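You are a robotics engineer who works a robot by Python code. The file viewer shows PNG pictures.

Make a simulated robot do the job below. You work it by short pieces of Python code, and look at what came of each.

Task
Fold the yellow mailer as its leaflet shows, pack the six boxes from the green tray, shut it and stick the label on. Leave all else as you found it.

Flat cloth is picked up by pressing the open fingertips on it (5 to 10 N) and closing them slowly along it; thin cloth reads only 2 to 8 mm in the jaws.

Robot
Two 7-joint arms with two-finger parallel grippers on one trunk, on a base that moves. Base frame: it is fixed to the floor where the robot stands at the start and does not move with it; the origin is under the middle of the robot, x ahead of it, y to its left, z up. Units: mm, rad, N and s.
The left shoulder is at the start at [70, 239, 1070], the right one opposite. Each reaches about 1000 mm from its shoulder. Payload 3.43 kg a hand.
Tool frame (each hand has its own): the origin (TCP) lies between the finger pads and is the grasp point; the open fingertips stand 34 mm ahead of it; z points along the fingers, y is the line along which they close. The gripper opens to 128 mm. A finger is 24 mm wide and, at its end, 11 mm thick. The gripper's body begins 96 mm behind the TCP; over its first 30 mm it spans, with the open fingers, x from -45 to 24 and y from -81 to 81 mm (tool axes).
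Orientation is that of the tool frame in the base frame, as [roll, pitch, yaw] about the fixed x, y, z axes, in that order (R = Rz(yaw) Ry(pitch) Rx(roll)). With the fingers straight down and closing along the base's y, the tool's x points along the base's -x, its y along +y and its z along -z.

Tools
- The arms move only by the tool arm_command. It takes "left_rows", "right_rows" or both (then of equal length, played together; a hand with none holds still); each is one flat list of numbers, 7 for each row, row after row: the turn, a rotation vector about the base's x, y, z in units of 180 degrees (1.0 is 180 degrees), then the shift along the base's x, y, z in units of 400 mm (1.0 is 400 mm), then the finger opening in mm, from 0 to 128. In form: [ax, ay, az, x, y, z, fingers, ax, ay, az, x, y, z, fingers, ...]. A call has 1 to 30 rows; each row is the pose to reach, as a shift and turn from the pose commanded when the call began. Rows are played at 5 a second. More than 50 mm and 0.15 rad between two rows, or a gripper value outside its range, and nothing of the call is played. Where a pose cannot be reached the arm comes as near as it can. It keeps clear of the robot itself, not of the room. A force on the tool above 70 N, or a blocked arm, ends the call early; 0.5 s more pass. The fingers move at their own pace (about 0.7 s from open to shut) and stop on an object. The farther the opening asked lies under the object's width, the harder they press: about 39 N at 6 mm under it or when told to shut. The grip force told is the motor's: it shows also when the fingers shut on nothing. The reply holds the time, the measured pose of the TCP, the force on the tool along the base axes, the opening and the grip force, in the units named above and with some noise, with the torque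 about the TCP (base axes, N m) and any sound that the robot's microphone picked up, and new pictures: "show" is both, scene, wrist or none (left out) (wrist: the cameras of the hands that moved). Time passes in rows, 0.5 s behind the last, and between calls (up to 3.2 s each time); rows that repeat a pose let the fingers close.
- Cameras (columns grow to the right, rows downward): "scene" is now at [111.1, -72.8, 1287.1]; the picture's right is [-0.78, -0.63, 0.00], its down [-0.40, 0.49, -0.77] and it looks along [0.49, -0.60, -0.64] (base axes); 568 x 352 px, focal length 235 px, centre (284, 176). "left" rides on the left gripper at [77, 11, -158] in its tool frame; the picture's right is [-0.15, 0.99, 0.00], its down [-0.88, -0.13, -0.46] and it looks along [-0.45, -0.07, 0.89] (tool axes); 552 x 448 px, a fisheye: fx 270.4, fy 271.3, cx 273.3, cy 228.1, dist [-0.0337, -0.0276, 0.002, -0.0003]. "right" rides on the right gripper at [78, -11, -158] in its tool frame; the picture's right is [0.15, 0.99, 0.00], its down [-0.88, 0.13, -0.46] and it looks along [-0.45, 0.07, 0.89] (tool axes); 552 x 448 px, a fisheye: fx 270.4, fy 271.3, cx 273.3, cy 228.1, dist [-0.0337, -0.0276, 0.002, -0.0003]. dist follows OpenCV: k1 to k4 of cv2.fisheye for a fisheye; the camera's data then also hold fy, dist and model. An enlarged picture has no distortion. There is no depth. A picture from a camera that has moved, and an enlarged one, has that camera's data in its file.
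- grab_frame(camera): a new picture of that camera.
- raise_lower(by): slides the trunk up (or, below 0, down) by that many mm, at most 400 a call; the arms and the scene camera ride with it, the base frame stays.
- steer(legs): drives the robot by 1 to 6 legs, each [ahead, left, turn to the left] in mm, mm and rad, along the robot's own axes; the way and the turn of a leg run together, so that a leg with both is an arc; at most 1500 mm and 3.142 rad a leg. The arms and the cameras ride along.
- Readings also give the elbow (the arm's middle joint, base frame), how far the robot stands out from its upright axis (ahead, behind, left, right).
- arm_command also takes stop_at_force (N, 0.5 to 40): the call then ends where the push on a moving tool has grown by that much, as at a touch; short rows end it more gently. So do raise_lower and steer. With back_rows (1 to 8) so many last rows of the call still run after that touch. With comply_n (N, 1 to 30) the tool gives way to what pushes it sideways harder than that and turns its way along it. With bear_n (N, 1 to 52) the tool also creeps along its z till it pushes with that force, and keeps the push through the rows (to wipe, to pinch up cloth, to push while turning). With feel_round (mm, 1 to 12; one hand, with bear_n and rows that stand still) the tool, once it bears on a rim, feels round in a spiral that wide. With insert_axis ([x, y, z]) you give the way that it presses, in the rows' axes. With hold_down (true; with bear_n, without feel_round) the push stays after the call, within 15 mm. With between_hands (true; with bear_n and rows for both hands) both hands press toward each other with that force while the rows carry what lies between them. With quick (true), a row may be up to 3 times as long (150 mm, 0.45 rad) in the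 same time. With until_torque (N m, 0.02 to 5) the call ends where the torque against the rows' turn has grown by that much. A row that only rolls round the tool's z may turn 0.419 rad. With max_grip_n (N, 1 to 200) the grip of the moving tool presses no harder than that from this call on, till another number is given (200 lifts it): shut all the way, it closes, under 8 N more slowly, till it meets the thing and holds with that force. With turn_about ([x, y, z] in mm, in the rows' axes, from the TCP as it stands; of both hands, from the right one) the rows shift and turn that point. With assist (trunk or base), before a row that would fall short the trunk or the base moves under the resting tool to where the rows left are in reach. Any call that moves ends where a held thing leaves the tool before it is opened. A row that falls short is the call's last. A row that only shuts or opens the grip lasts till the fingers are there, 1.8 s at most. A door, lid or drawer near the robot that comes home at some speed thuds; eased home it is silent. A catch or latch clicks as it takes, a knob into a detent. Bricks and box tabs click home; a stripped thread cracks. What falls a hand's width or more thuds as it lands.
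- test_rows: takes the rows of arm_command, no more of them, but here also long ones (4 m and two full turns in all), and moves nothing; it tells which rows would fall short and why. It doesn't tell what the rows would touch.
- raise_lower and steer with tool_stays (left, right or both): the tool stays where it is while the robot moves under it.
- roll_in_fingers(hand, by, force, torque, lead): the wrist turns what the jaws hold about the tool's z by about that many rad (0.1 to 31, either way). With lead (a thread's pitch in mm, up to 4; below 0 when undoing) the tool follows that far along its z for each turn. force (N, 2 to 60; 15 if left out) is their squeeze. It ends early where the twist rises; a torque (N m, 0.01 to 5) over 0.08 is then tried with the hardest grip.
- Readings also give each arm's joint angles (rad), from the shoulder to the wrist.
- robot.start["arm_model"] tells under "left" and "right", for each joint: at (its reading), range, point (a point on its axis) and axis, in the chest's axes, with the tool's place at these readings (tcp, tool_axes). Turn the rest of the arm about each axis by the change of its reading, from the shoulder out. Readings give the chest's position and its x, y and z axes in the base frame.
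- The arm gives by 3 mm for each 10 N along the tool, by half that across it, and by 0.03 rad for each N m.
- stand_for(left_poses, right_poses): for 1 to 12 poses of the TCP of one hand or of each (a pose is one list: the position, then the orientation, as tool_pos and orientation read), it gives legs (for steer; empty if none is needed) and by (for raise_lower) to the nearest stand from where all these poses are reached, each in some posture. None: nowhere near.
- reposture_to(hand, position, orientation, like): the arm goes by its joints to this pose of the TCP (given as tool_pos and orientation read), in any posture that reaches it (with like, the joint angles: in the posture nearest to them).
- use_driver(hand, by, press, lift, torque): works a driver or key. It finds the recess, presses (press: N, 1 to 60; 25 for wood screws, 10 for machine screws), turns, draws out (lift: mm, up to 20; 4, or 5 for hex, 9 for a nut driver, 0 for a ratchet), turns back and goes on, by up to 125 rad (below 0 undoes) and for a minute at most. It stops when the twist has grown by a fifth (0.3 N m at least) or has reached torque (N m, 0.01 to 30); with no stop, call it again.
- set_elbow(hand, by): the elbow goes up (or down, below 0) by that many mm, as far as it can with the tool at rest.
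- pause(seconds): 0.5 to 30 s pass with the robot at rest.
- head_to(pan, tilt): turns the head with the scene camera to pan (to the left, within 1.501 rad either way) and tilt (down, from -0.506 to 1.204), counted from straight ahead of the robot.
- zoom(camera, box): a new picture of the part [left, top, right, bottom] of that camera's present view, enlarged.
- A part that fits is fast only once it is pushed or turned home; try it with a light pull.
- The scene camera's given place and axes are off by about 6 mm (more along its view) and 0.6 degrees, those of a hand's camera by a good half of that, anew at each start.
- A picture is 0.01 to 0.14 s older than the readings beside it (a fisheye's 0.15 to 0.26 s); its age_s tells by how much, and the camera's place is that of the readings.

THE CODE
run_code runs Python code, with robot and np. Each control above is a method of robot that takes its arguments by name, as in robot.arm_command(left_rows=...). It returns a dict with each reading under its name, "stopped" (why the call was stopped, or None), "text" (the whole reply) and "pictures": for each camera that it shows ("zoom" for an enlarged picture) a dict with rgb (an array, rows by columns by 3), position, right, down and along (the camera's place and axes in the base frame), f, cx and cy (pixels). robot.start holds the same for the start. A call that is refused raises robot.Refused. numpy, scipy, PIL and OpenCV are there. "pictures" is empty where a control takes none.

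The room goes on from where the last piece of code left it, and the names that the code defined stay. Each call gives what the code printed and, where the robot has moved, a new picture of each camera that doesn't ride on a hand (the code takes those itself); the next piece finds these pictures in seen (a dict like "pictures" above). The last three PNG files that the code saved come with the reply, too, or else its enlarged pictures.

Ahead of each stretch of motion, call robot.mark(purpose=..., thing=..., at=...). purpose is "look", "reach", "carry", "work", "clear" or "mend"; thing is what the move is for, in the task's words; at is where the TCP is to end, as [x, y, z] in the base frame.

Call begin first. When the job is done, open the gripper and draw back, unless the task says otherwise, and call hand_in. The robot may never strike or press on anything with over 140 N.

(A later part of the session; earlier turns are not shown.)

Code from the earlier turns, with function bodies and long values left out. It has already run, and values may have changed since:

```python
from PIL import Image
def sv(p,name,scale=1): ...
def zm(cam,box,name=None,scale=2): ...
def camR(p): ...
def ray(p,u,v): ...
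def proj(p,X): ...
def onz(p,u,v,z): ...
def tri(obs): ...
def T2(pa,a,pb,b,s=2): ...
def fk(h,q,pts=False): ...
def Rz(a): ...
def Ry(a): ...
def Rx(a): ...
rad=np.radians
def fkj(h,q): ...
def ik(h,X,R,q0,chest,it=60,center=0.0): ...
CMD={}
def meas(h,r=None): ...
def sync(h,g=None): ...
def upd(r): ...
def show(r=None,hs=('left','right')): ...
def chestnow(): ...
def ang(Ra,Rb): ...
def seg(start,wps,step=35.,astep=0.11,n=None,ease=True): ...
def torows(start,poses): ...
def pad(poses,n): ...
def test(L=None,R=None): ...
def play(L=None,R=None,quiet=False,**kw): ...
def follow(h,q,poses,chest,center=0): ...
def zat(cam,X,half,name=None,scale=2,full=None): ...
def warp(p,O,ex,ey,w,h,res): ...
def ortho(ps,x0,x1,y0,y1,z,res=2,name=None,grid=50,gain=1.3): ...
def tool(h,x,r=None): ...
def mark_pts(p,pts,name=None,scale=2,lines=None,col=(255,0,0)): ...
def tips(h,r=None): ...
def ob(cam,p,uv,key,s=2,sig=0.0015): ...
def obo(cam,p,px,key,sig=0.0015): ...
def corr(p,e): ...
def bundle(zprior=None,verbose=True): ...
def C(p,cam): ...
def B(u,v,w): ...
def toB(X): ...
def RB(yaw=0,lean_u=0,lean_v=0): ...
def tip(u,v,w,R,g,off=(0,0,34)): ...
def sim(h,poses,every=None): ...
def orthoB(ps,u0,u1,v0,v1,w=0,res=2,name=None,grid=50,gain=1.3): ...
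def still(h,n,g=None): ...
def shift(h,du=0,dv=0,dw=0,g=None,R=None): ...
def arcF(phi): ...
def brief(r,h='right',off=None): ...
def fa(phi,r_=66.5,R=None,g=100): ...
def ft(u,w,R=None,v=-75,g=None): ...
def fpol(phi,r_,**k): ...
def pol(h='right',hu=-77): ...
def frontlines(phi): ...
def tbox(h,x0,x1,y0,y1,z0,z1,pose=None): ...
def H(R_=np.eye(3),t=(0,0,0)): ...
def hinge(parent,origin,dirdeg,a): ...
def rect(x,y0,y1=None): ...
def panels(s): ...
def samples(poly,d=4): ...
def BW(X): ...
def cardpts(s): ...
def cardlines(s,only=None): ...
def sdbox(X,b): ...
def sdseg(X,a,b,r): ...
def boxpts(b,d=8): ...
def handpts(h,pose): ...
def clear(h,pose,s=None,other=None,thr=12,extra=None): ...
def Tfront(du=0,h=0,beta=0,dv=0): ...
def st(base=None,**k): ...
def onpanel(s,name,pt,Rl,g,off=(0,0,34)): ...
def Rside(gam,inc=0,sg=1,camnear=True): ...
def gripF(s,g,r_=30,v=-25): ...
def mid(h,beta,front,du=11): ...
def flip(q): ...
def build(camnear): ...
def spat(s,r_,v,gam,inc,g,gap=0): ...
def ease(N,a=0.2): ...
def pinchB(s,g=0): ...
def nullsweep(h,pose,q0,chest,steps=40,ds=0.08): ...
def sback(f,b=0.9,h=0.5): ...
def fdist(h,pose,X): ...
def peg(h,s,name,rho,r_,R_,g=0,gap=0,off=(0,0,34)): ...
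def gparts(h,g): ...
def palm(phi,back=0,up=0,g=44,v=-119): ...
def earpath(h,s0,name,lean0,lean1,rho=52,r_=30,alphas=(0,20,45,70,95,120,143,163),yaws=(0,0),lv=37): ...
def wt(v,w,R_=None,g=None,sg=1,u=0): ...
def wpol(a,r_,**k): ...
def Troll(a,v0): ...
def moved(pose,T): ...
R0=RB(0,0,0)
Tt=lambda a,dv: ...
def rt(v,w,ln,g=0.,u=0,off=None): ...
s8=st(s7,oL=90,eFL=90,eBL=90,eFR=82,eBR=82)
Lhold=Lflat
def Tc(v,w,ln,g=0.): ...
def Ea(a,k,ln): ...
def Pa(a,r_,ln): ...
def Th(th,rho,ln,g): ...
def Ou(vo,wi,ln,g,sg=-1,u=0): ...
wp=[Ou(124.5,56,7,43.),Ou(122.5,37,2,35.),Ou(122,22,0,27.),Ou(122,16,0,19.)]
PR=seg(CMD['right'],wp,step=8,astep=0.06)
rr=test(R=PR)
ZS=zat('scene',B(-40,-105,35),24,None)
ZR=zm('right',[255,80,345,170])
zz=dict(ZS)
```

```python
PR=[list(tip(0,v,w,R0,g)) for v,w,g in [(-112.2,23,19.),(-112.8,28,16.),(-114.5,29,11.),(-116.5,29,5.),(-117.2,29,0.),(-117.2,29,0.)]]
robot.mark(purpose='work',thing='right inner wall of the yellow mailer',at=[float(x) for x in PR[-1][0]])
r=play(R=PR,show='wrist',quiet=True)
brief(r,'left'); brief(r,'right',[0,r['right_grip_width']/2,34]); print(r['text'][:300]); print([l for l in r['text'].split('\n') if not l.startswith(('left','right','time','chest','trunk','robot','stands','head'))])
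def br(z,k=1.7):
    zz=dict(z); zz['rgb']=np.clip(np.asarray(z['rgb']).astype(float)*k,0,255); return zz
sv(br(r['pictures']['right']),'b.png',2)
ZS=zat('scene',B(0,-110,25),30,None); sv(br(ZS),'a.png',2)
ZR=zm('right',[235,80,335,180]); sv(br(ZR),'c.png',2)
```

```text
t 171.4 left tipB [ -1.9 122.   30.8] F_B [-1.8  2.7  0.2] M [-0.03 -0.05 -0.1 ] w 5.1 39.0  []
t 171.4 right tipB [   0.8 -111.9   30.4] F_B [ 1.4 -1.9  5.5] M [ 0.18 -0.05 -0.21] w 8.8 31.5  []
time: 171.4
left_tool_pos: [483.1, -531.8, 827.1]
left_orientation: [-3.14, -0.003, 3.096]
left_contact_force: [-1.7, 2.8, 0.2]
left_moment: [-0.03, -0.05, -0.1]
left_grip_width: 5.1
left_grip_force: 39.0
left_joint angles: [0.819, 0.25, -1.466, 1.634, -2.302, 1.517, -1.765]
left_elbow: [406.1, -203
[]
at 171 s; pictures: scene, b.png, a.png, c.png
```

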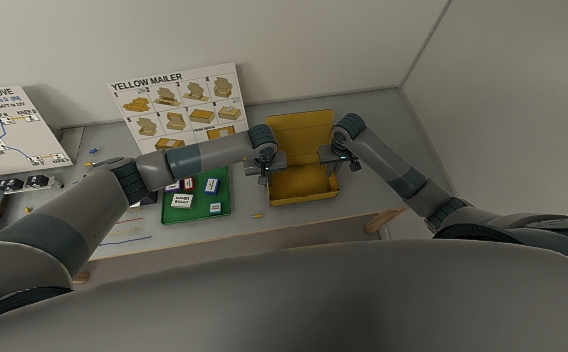

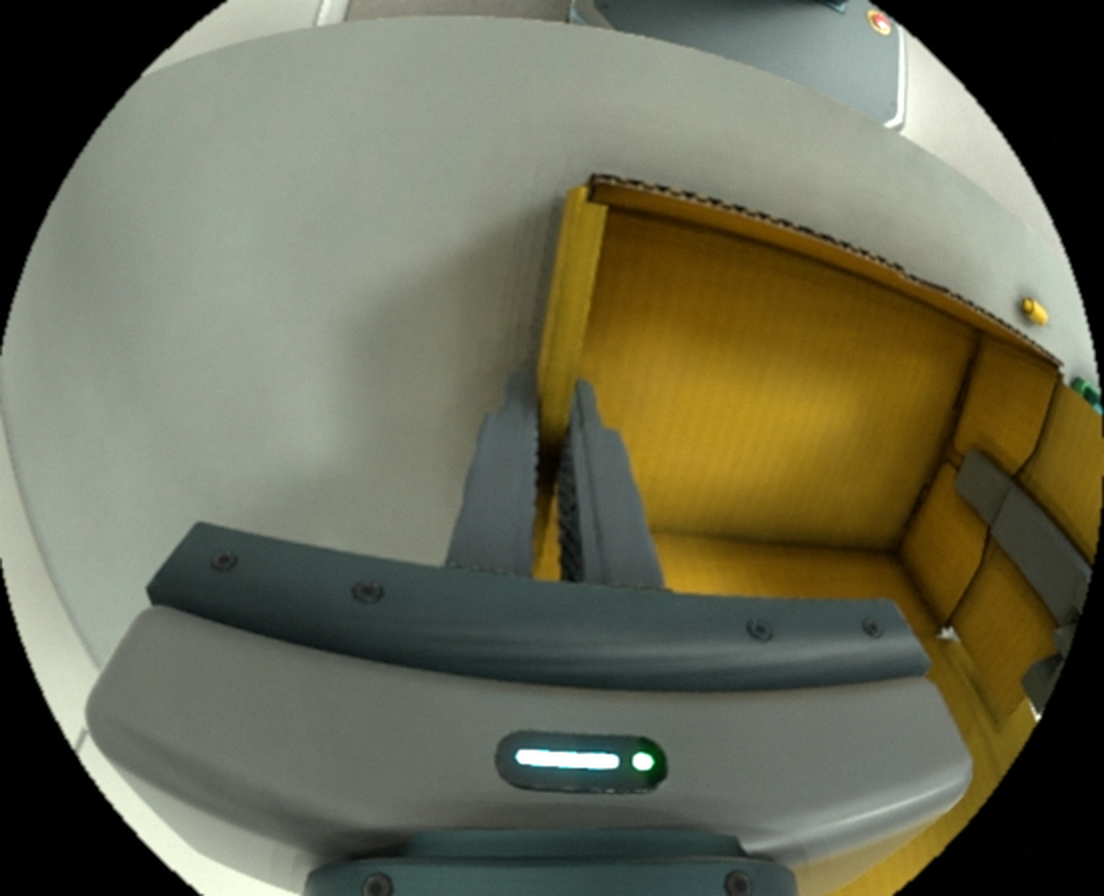

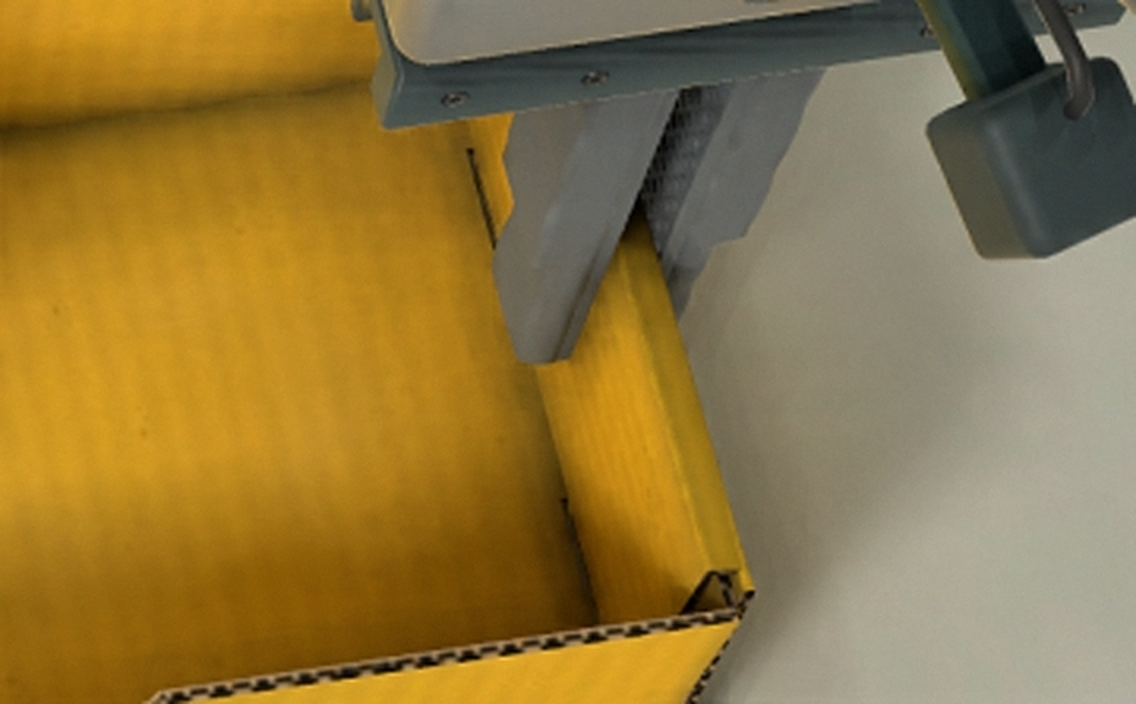

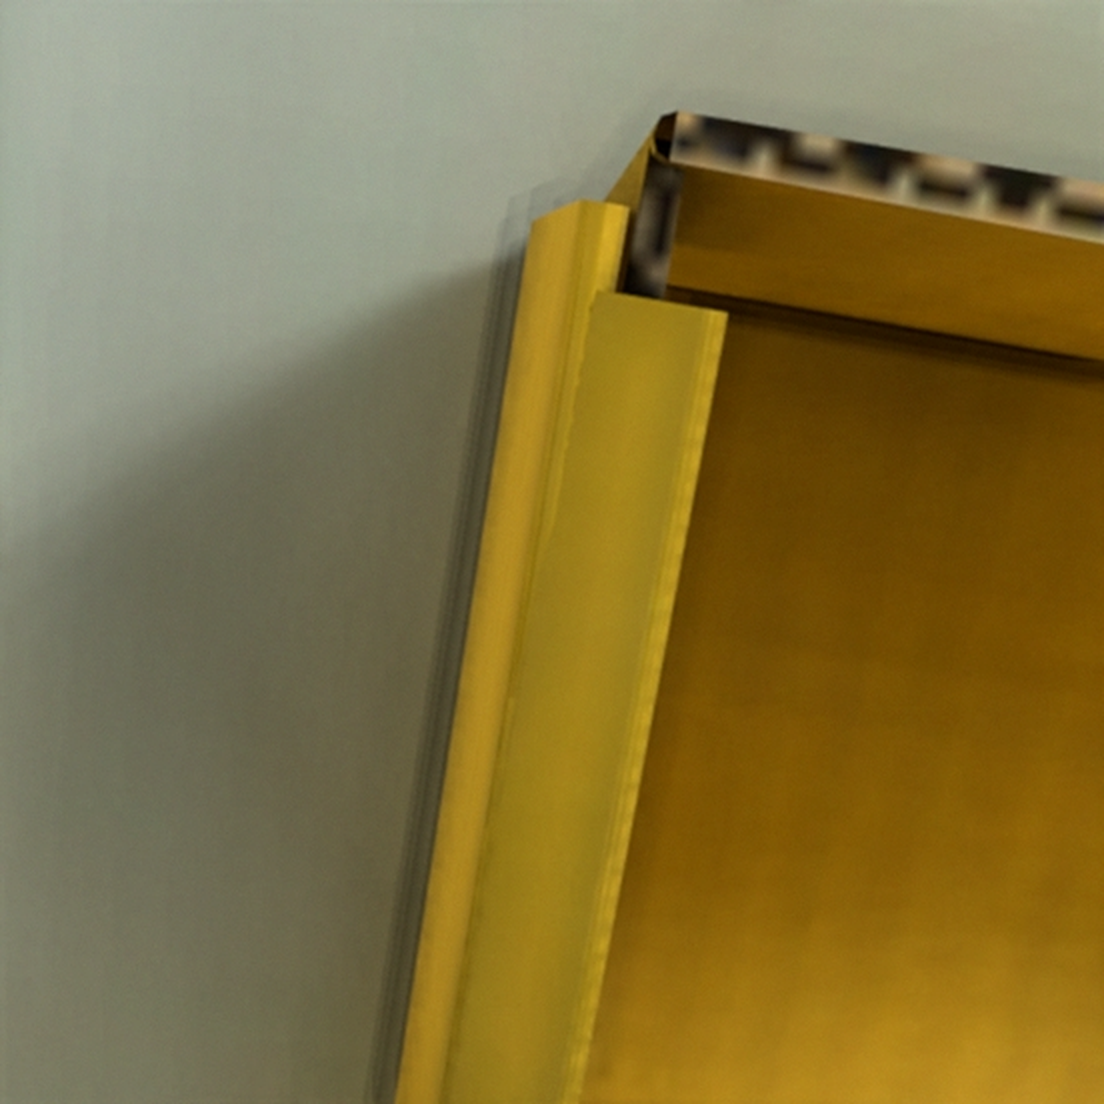

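```python
print(r['text'])
ZS=zat('scene',B(-30,-113,5),14,None); sv(br(ZS,2),'a.png',2)
ZS2=zat('scene',B(42,-113,5),14,None); sv(br(ZS2,2),'b.png',2)
ZL=zat('left',B(0,-113,20),50,None); sv(br(ZL,2),'c.png',2)
```

```text
time: 171.4
left_tool_pos: [483.1, -531.8, 827.1]
left_orientation: [-3.14, -0.003, 3.096]
left_contact_force: [-1.7, 2.8, 0.2]
left_moment: [-0.03, -0.05, -0.1]
left_grip_width: 5.1
left_grip_force: 39.0
left_joint angles: [0.819, 0.25, -1.466, 1.634, -2.302, 1.517, -1.765]
left_elbow: [406.1, -203.5, 1102.8]
right_tool_pos: [477.7, -767.5, 826.7]
right_orientation: [-3.14, 0.007, 3.099]
right_contact_force: [1.3, -1.9, 5.5]
right_moment: [0.18, -0.05, -0.21]
right_grip_width: 8.8
right_grip_force: 31.5
right_joint angles: [0.281, 0.518, -0.599, 1.827, 0.583, -1.74, 0.637]
right_elbow: [185.2, -937.8, 1029.7]
right joints allow a turn about the tool's z of: [2.967, -4.189]
trunk travel left (down, up): [-871.0, 69.0]
robot x, y, heading: [5.1, -494.0, -0.063]
stands out: [538.0, 299.0, 379.0, 521.0]
chest position: [15.0, -495.2, 1391.0]
chest axes: [[0.9983, -0.0586, -0.0031], [0.0586, 0.9983, 0.0007], [0.0031, -0.0008, 1.0]]
head pan, tilt: [-0.15, 1.101]
at 171 s; pictures: a.png, b.png, c.png
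```

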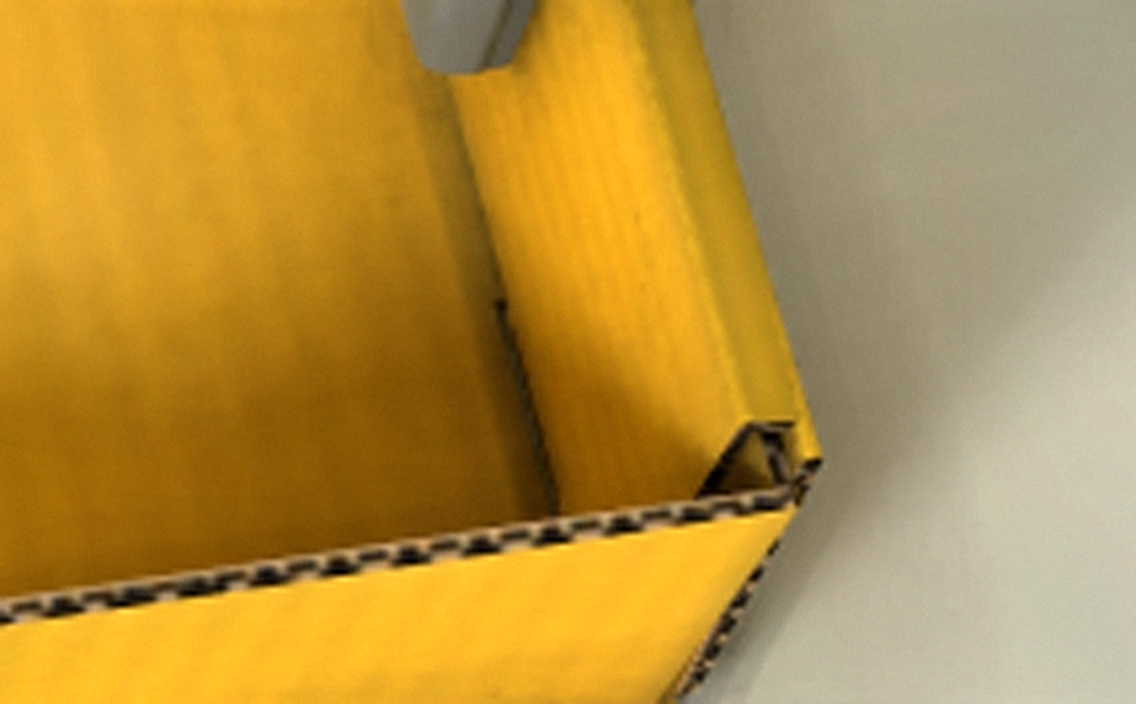

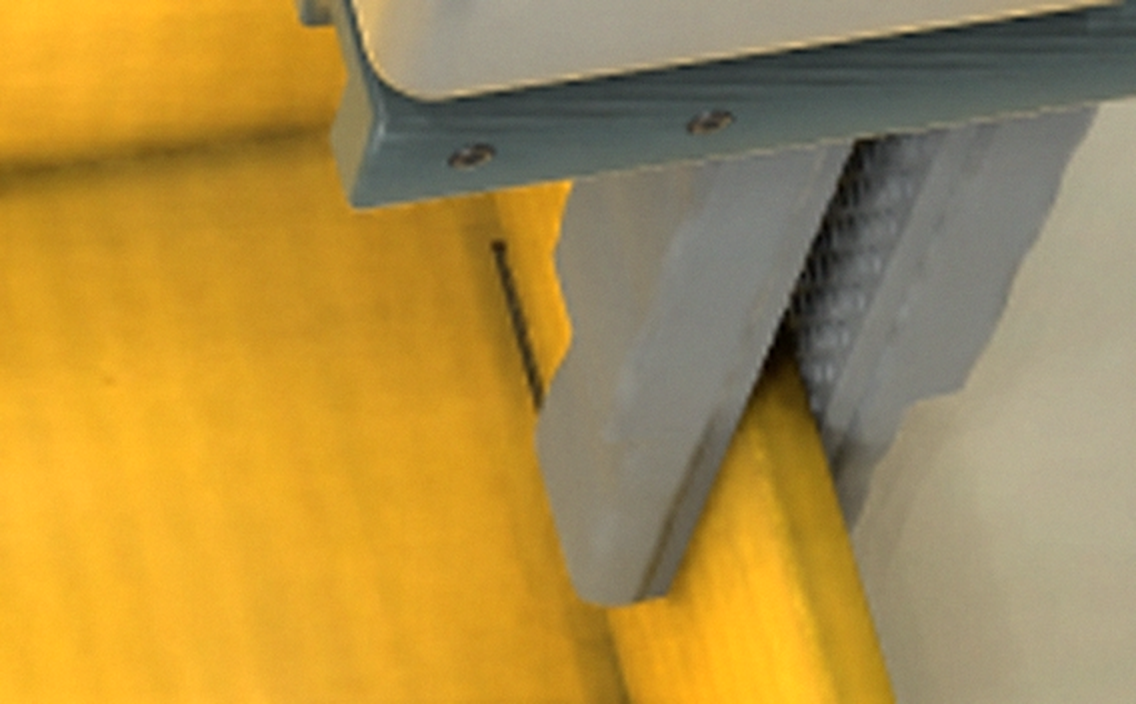

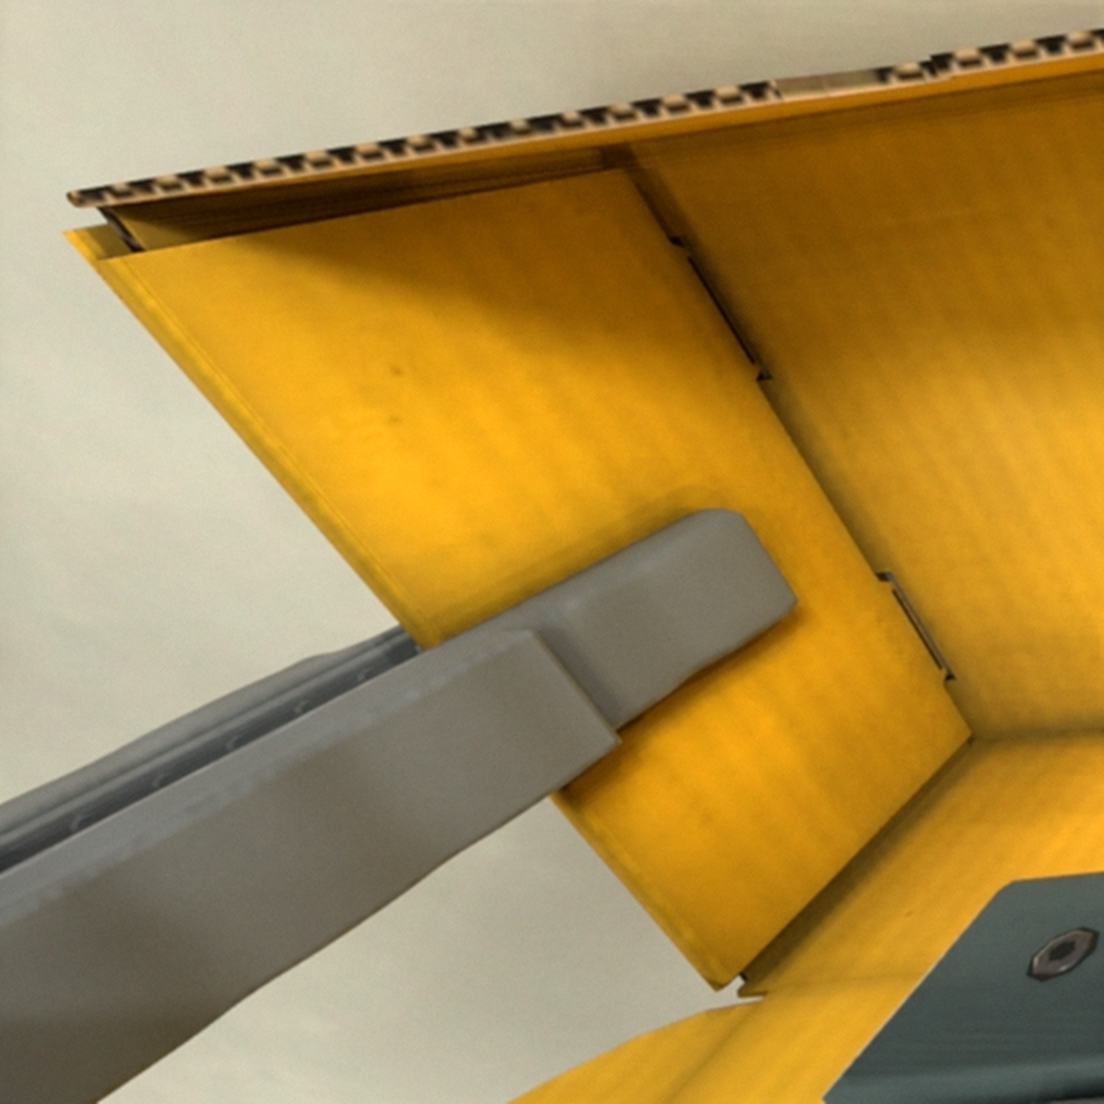

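```python
def snd(r): return [l for l in r['text'].split('\n') if not l.startswith(('left_','right_','left joints','right joints','time','chest','trunk','robot','stands','head'))]
PR=[list(tip(0,-117.0,w,R0,0.)) for w in (27,24.5,22,20,19,19)]
robot.mark(purpose='work',thing='right inner wall of the yellow mailer',at=[float(x) for x in PR[-1][0]])
r=play(R=PR,show='wrist',quiet=True)
brief(r,'left'); brief(r,'right',[0,r['right_grip_width']/2,34]); print(snd(r))
ZL=zat('left',B(0,-113,20),50,None); sv(br(ZL,2),'c.png',2)
ZS=zat('scene',B(-30,-113,5),14,None); sv(br(ZS,2),'a.png',2)
```

```text
t 172.7 left tipB [ -0.6 121.2  30.9] F_B [ 0.6 -0.4  0.2] M [ 0.01 -0.04  0.03] w 5.1 39.1  []
t 172.7 right tipB [   0.7 -112.    30.3] F_B [-4.1 -4.5 30.3] M [ 0.2   0.5  -0.17] w 8.8 31.1  []
[]
at 173 s; pictures: scene, c.png, a.png
```

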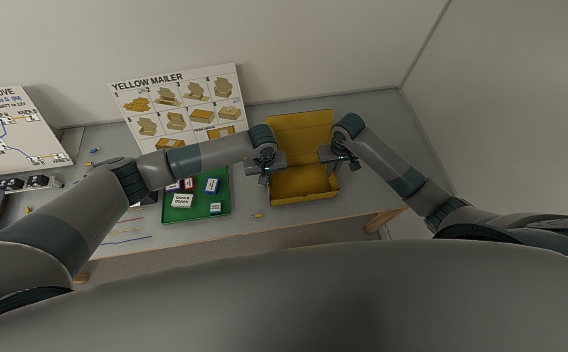

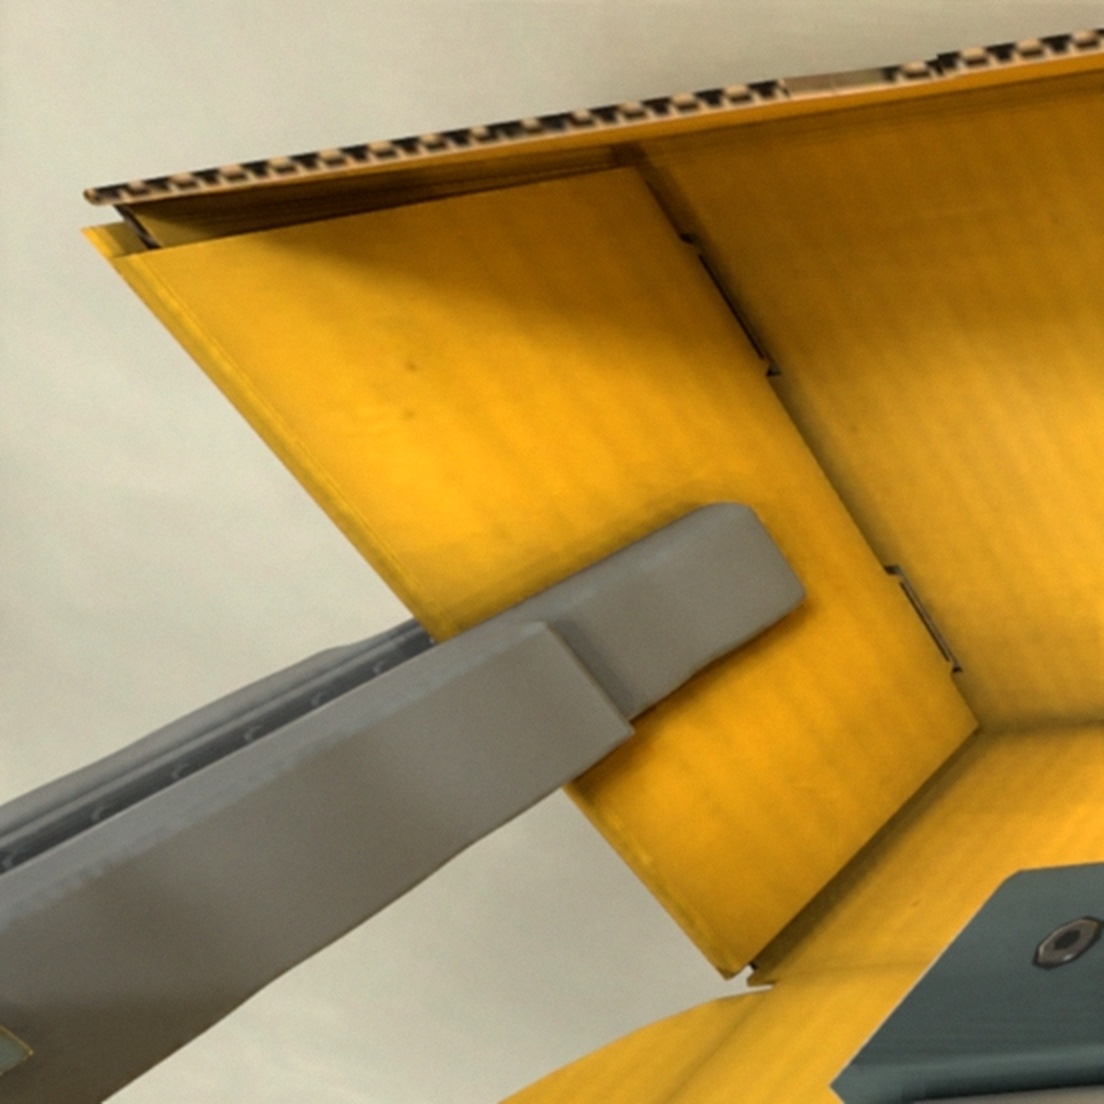

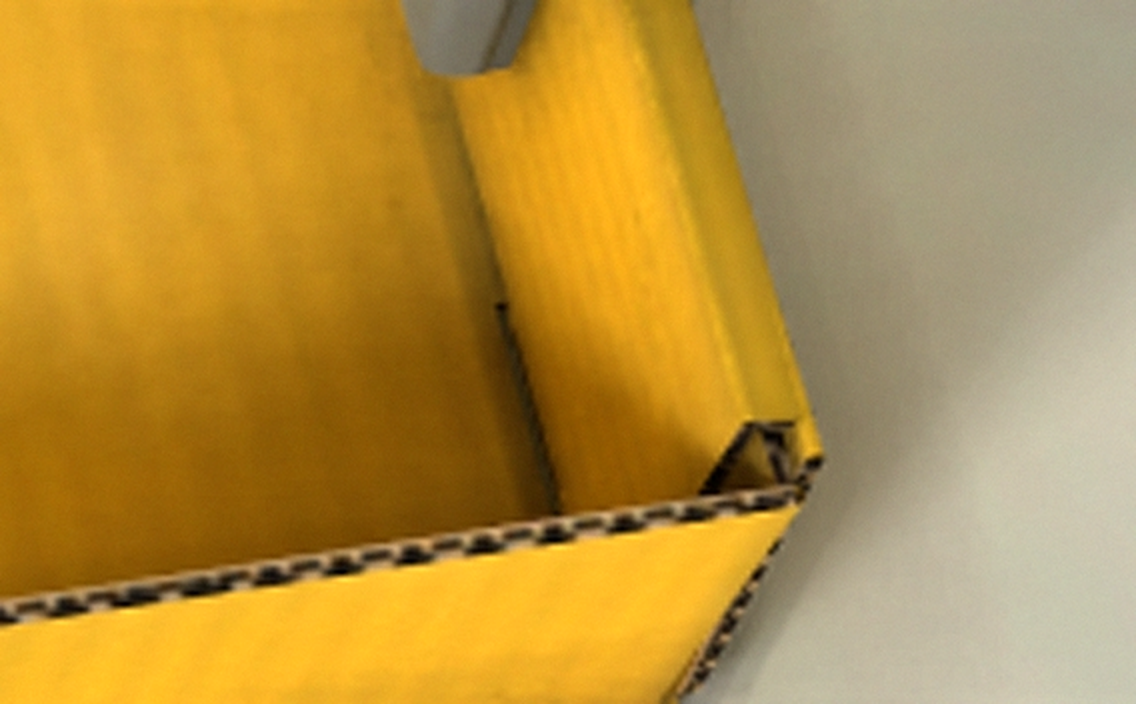

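```python
def avgzoom(cam,box,n=4):
    zs=[robot.zoom(camera=cam,box=box)['pictures']['zoom'] for _ in range(n)]
    z=dict(zs[-1]); z['rgb']=np.mean([np.asarray(q['rgb']).astype(float) for q in zs],0); return z
f=robot.grab_frame(camera='left')['pictures']['left']
for nm,uu in (('a.png',42),('b.png',-42)):
    u_,v_=proj(C(f,'left'),B(uu,-113,2)); print(u_,v_)
    z=avgzoom('left',[u_-14,v_-14,u_+14,v_+14]); sv(br(z,2.2),nm,2)
    globals()['ZT'+nm[0]]=z
    print(z['f'],z['rgb'].shape)
sv(br(ZL,2),'c.png',1)
```

```text
95.02315047659692 260.1053930353641
2059.2 (552, 552, 3)
70.64589995696807 198.9340273840047
2059.2 (552, 552, 3)
at 173 s; pictures: a.png, b.png, c.png
```

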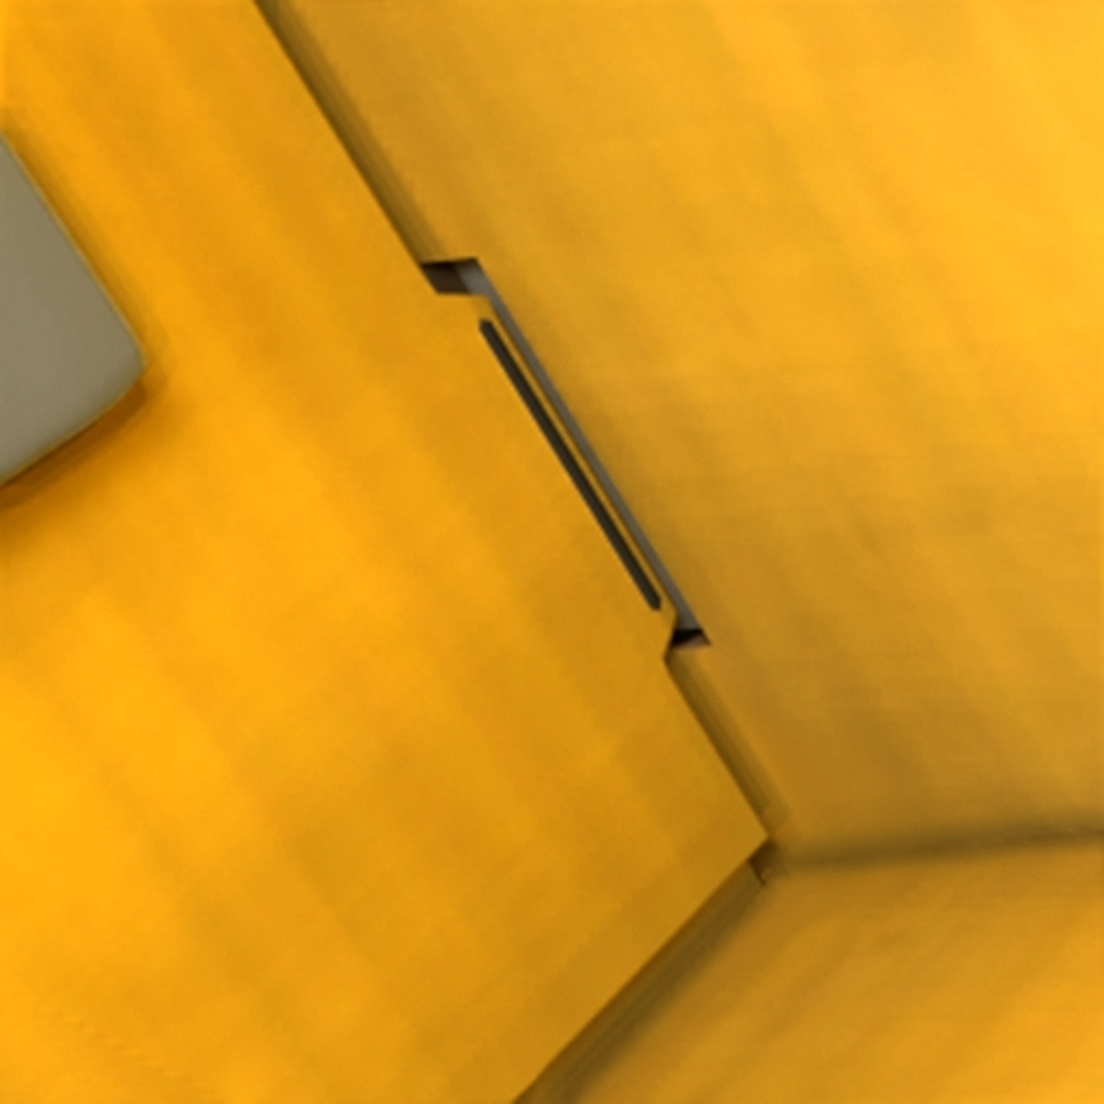

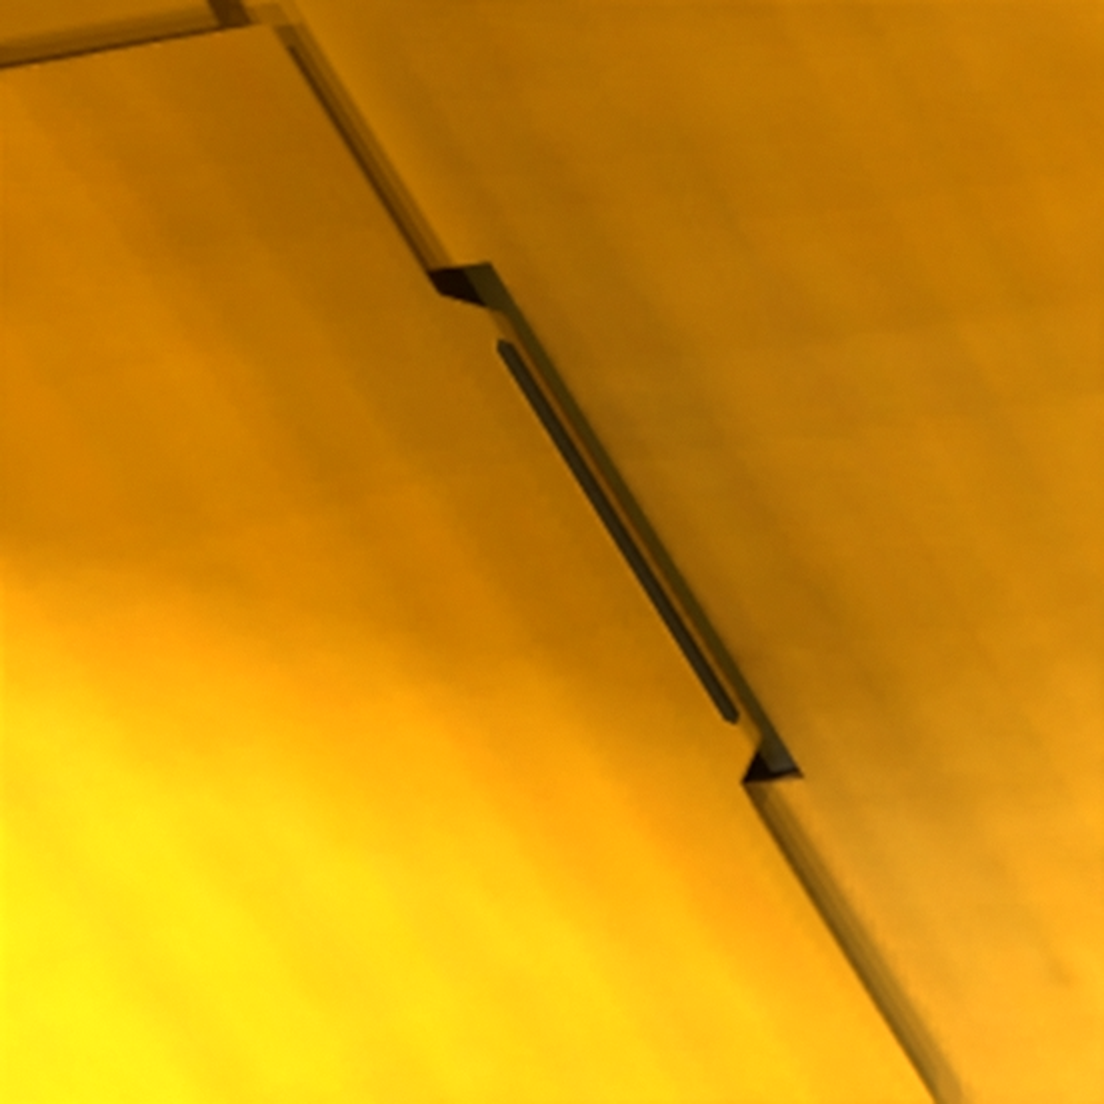

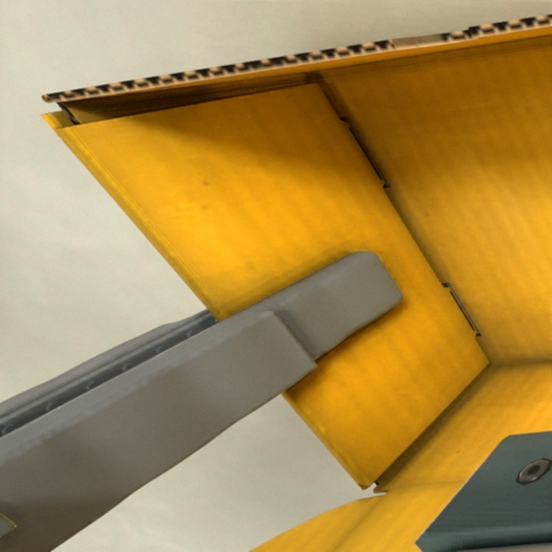

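```python
PR=[list(tip(0,-116.6,w,R0,0.)) for w in (19,19,18,17,16,16)]
robot.mark(purpose='work',thing='right inner wall of the yellow mailer',at=[float(x) for x in PR[-1][0]])
r=play(R=PR,show='wrist',quiet=True,max_grip_n=16)
brief(r,'left'); brief(r,'right',[0,r['right_grip_width']/2,34]); print(snd(r))
def tabs(cam='left',sg=-1,half=14):
    f=robot.grab_frame(camera=cam)['pictures'][cam]; ims=[]
    for uu in (42,-42):
        u_,v_=proj(C(f,cam),B(uu,sg*113,2)); z=avgzoom(cam,[u_-half,v_-half,u_+half,v_+half],2); ims.append(br(z,2.2)['rgb'])
    Image.fromarray(np.concatenate(ims,1).astype('uint8')).save('a.png')
tabs()
ZL=zat('left',B(0,-113,20),50,None); sv(br(ZL,2),'c.png',2)
```

```text
t 174.2 left tipB [ -0.6 121.2  31. ] F_B [-1.2  2.2 -0.1] M [ 0.   -0.04  0.03] w 5.1 39.3  ['heard: click, click']
t 174.2 right tipB [   1.6 -111.    23.6] F_B [-0.3 -5.4 21.3] M [ 0.05  0.04 -0.15] w 9.8 15.9  ['heard: click, click']
['heard: click, click']
at 174 s; pictures: scene, a.png, c.png
```

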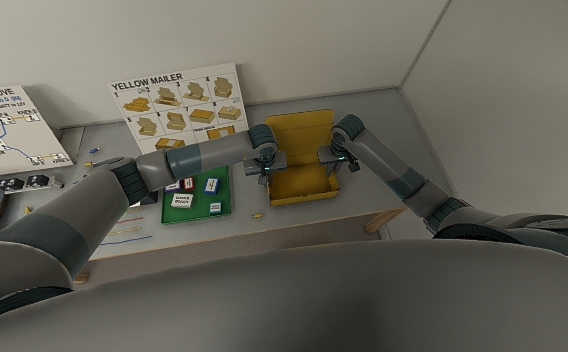

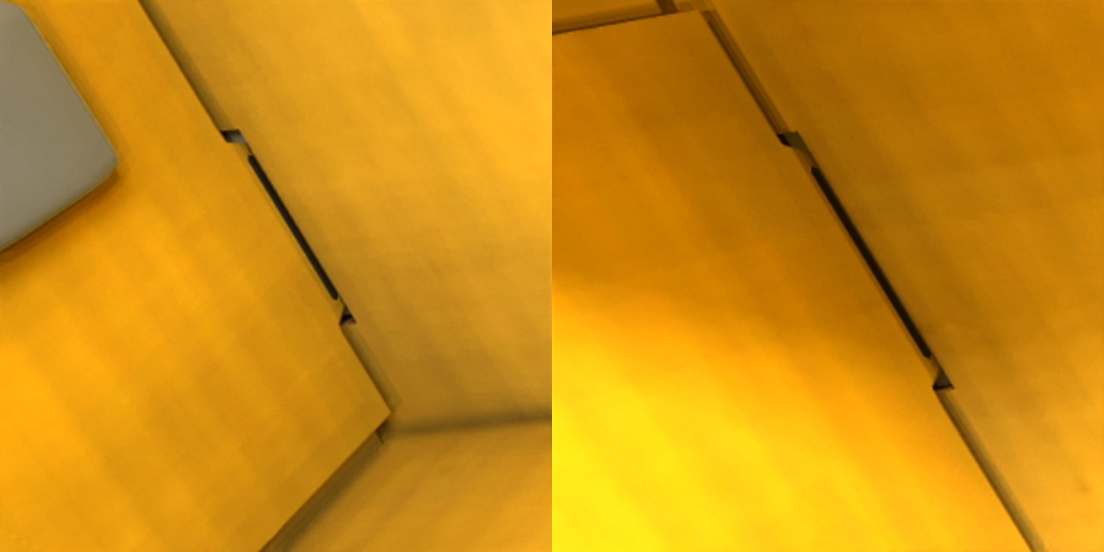

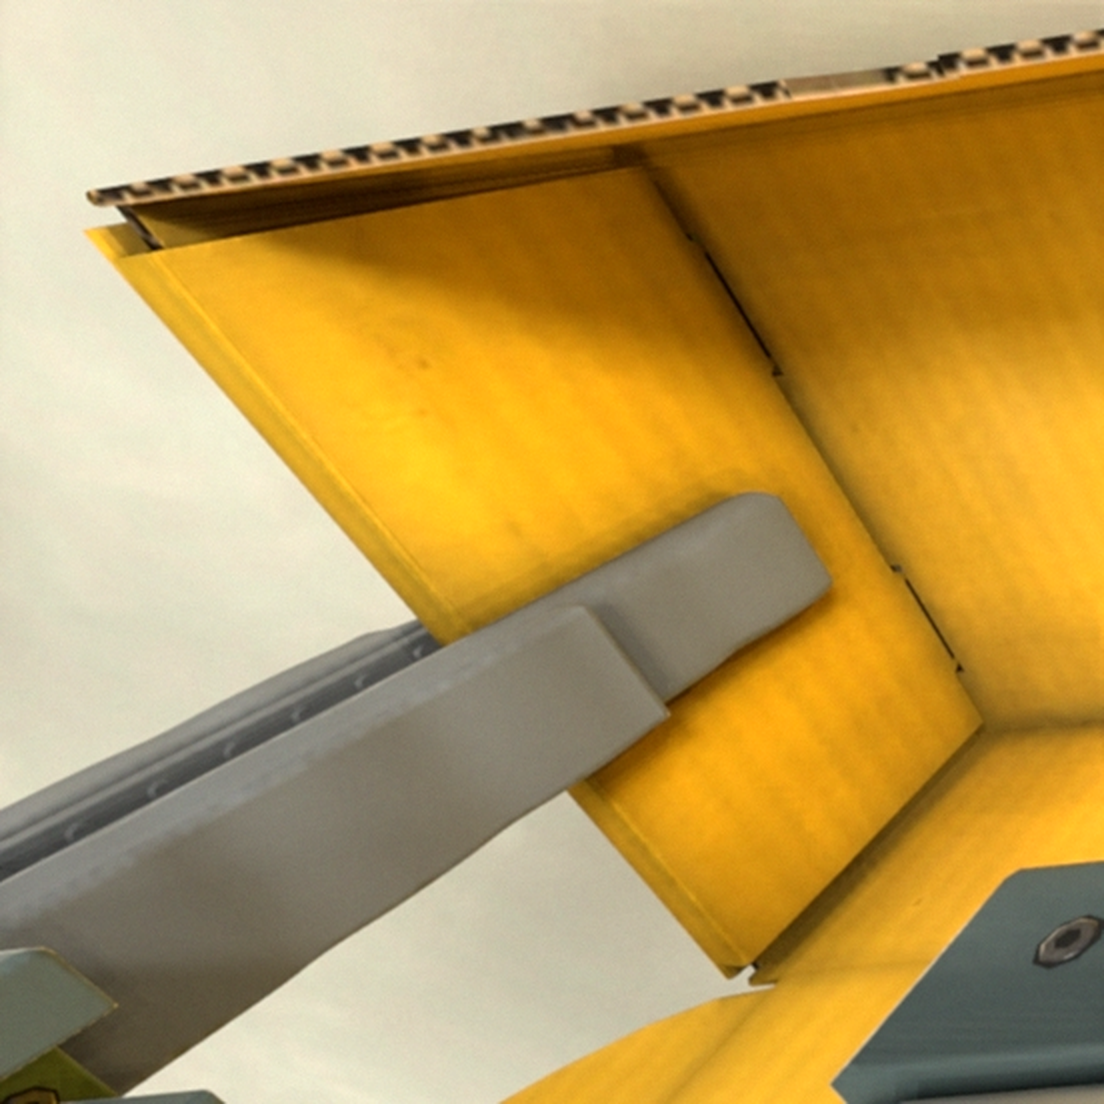

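```python
def Lo(vo,w,g,ln=0): return wt(vo,w,RB(0,0,ln),g)           # outer pad tip corner
def Li(vi,w,g,ln=0): return tip(0,vi,w,RB(0,0,ln),g,(0,-g/2,34))   # inner pad tip corner
A=[Lo(122.2,32,16.),Lo(122.4,34,26.)]
Bp=seg([A[-1][0],A[-1][1],26.],[Lo(122.5,75,40.,3),Lo(120,108,50.,7),Lo(101,109,54.,7),Lo(86.5,95,54.,5),Lo(81,78,52.,2),Lo(81,70.5,46.,0)],step=17,astep=0.1)
Cp=[Lo(81,70.5,26.),Lo(81,70.5,10.),Li(71,73,10.,-2),Li(71,76.5,14.,-4),Li(71,77,36.,-4),Li(72,77,56.,-3),Li(73,75,58.,0)]
PL=[list(p) for p in A]+Bp+[list(p) for p in Cp]
PR=[list(tip(1,-116,w,R0,0.)) for w in (18,20,21.5)]
s9=st(s8,oR=90,sR=90,iR=90,eFR=90,eBR=90,front=86,back=87)
for i,p in enumerate(PL):
    print(i,toB(p[0]+p[1]@[0,p[2]/2,34]).round(),toB(p[0]+p[1]@[0,-p[2]/2,34]).round(),'|',clear('left',p,None,PR[-1],thr=30))
o=sim('left',PL); rr=test(L=PL,R=PR)
```

```text
0 [ -0. 122.  32.] [ -0. 106.  32.] | 
1 [ -0. 122.  34.] [ 0. 96. 34.] | 
2 [  0. 122.  39.] [ 0. 95. 39.] | 
3 [  0. 123.  51.] [ 0. 91. 52.] | 
4 [ -0. 123.  65.] [-0. 86. 66.] | 
5 [  0. 122.  79.] [ 0. 81. 81.] | 
6 [ -0. 122.  96.] [-0. 77. 99.] | 
7 [  0. 121. 107.] [  0.  72. 113.] | 
8 [  0. 112. 109.] [ -0.  60. 115.] | 
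9 [  0.  98. 108.] [  0.  44. 115.] | 
10 [ 0. 88. 98.] [  0.  34. 103.] | 
11 [ 0. 82. 86.] [ 0. 30. 89.] | 
12 [ 0. 81. 75.] [ 0. 31. 76.] | 
13 [ 0. 81. 70.] [ 0. 35. 70.] | 
14 [ 0. 81. 70.] [ 0. 55. 70.] | 
15 [ 0. 81. 70.] [ 0. 71. 70.] | 
16 [ 0. 81. 73.] [ 0. 71. 73.] | 
17 [ 0. 85. 77.] [ 0. 71. 76.] | 
18 [  0. 107.  80.] [ 0. 71. 77.] | 
19 [ -0. 128.  80.] [-0. 72. 77.] | 
20 [  0. 131.  75.] [-0. 73. 75.] | 
left n 21 maxerr 0.3 qend [ 0.87  0.21 -1.44  1.67 -2.26  1.6  -1.72] margin [1.97 0.51 1.1  0.74 0.56 0.35 1.24] elbow y min -261.0 z min 1104.0 end [ 422. -217. 1119.]
every row is in reach
at 174 s; pictures: scene
```

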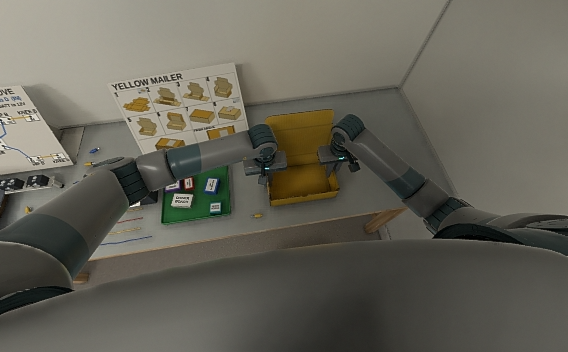

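```python
robot.mark(purpose='work',thing='left inner wall of the yellow mailer',at=[float(x) for x in PL[-1][0]])
r=play(L=PL,R=PR,show='wrist',quiet=True)
brief(r,'left',[0,-r['left_grip_width']/2,34]); brief(r,'right'); print(snd(r))
sv(br(r['pictures']['left'],1.4),'b.png',2)
ZS=zat('scene',B(-10,60,40),50,None); sv(br(ZS),'a.png',2)
ZR=zat('right',B(0,100,50),55,None); sv(br(ZR),'c.png',2)
```

```text
t 179.3 left tipB [-0.2 71.4 75.5] F_B [ 0.7 -0.4  1.7] M [-0.07 -0.01 -0.03] w 58.1 0.6  []
t 179.3 right tipB [   2.9 -110.2   22.8] F_B [-0.6 -1.7  7.2] M [-0.02 -0.26 -0.07] w 9.3 14.1  []
[]
at 179 s; pictures: scene, b.png, a.png, c.png
```

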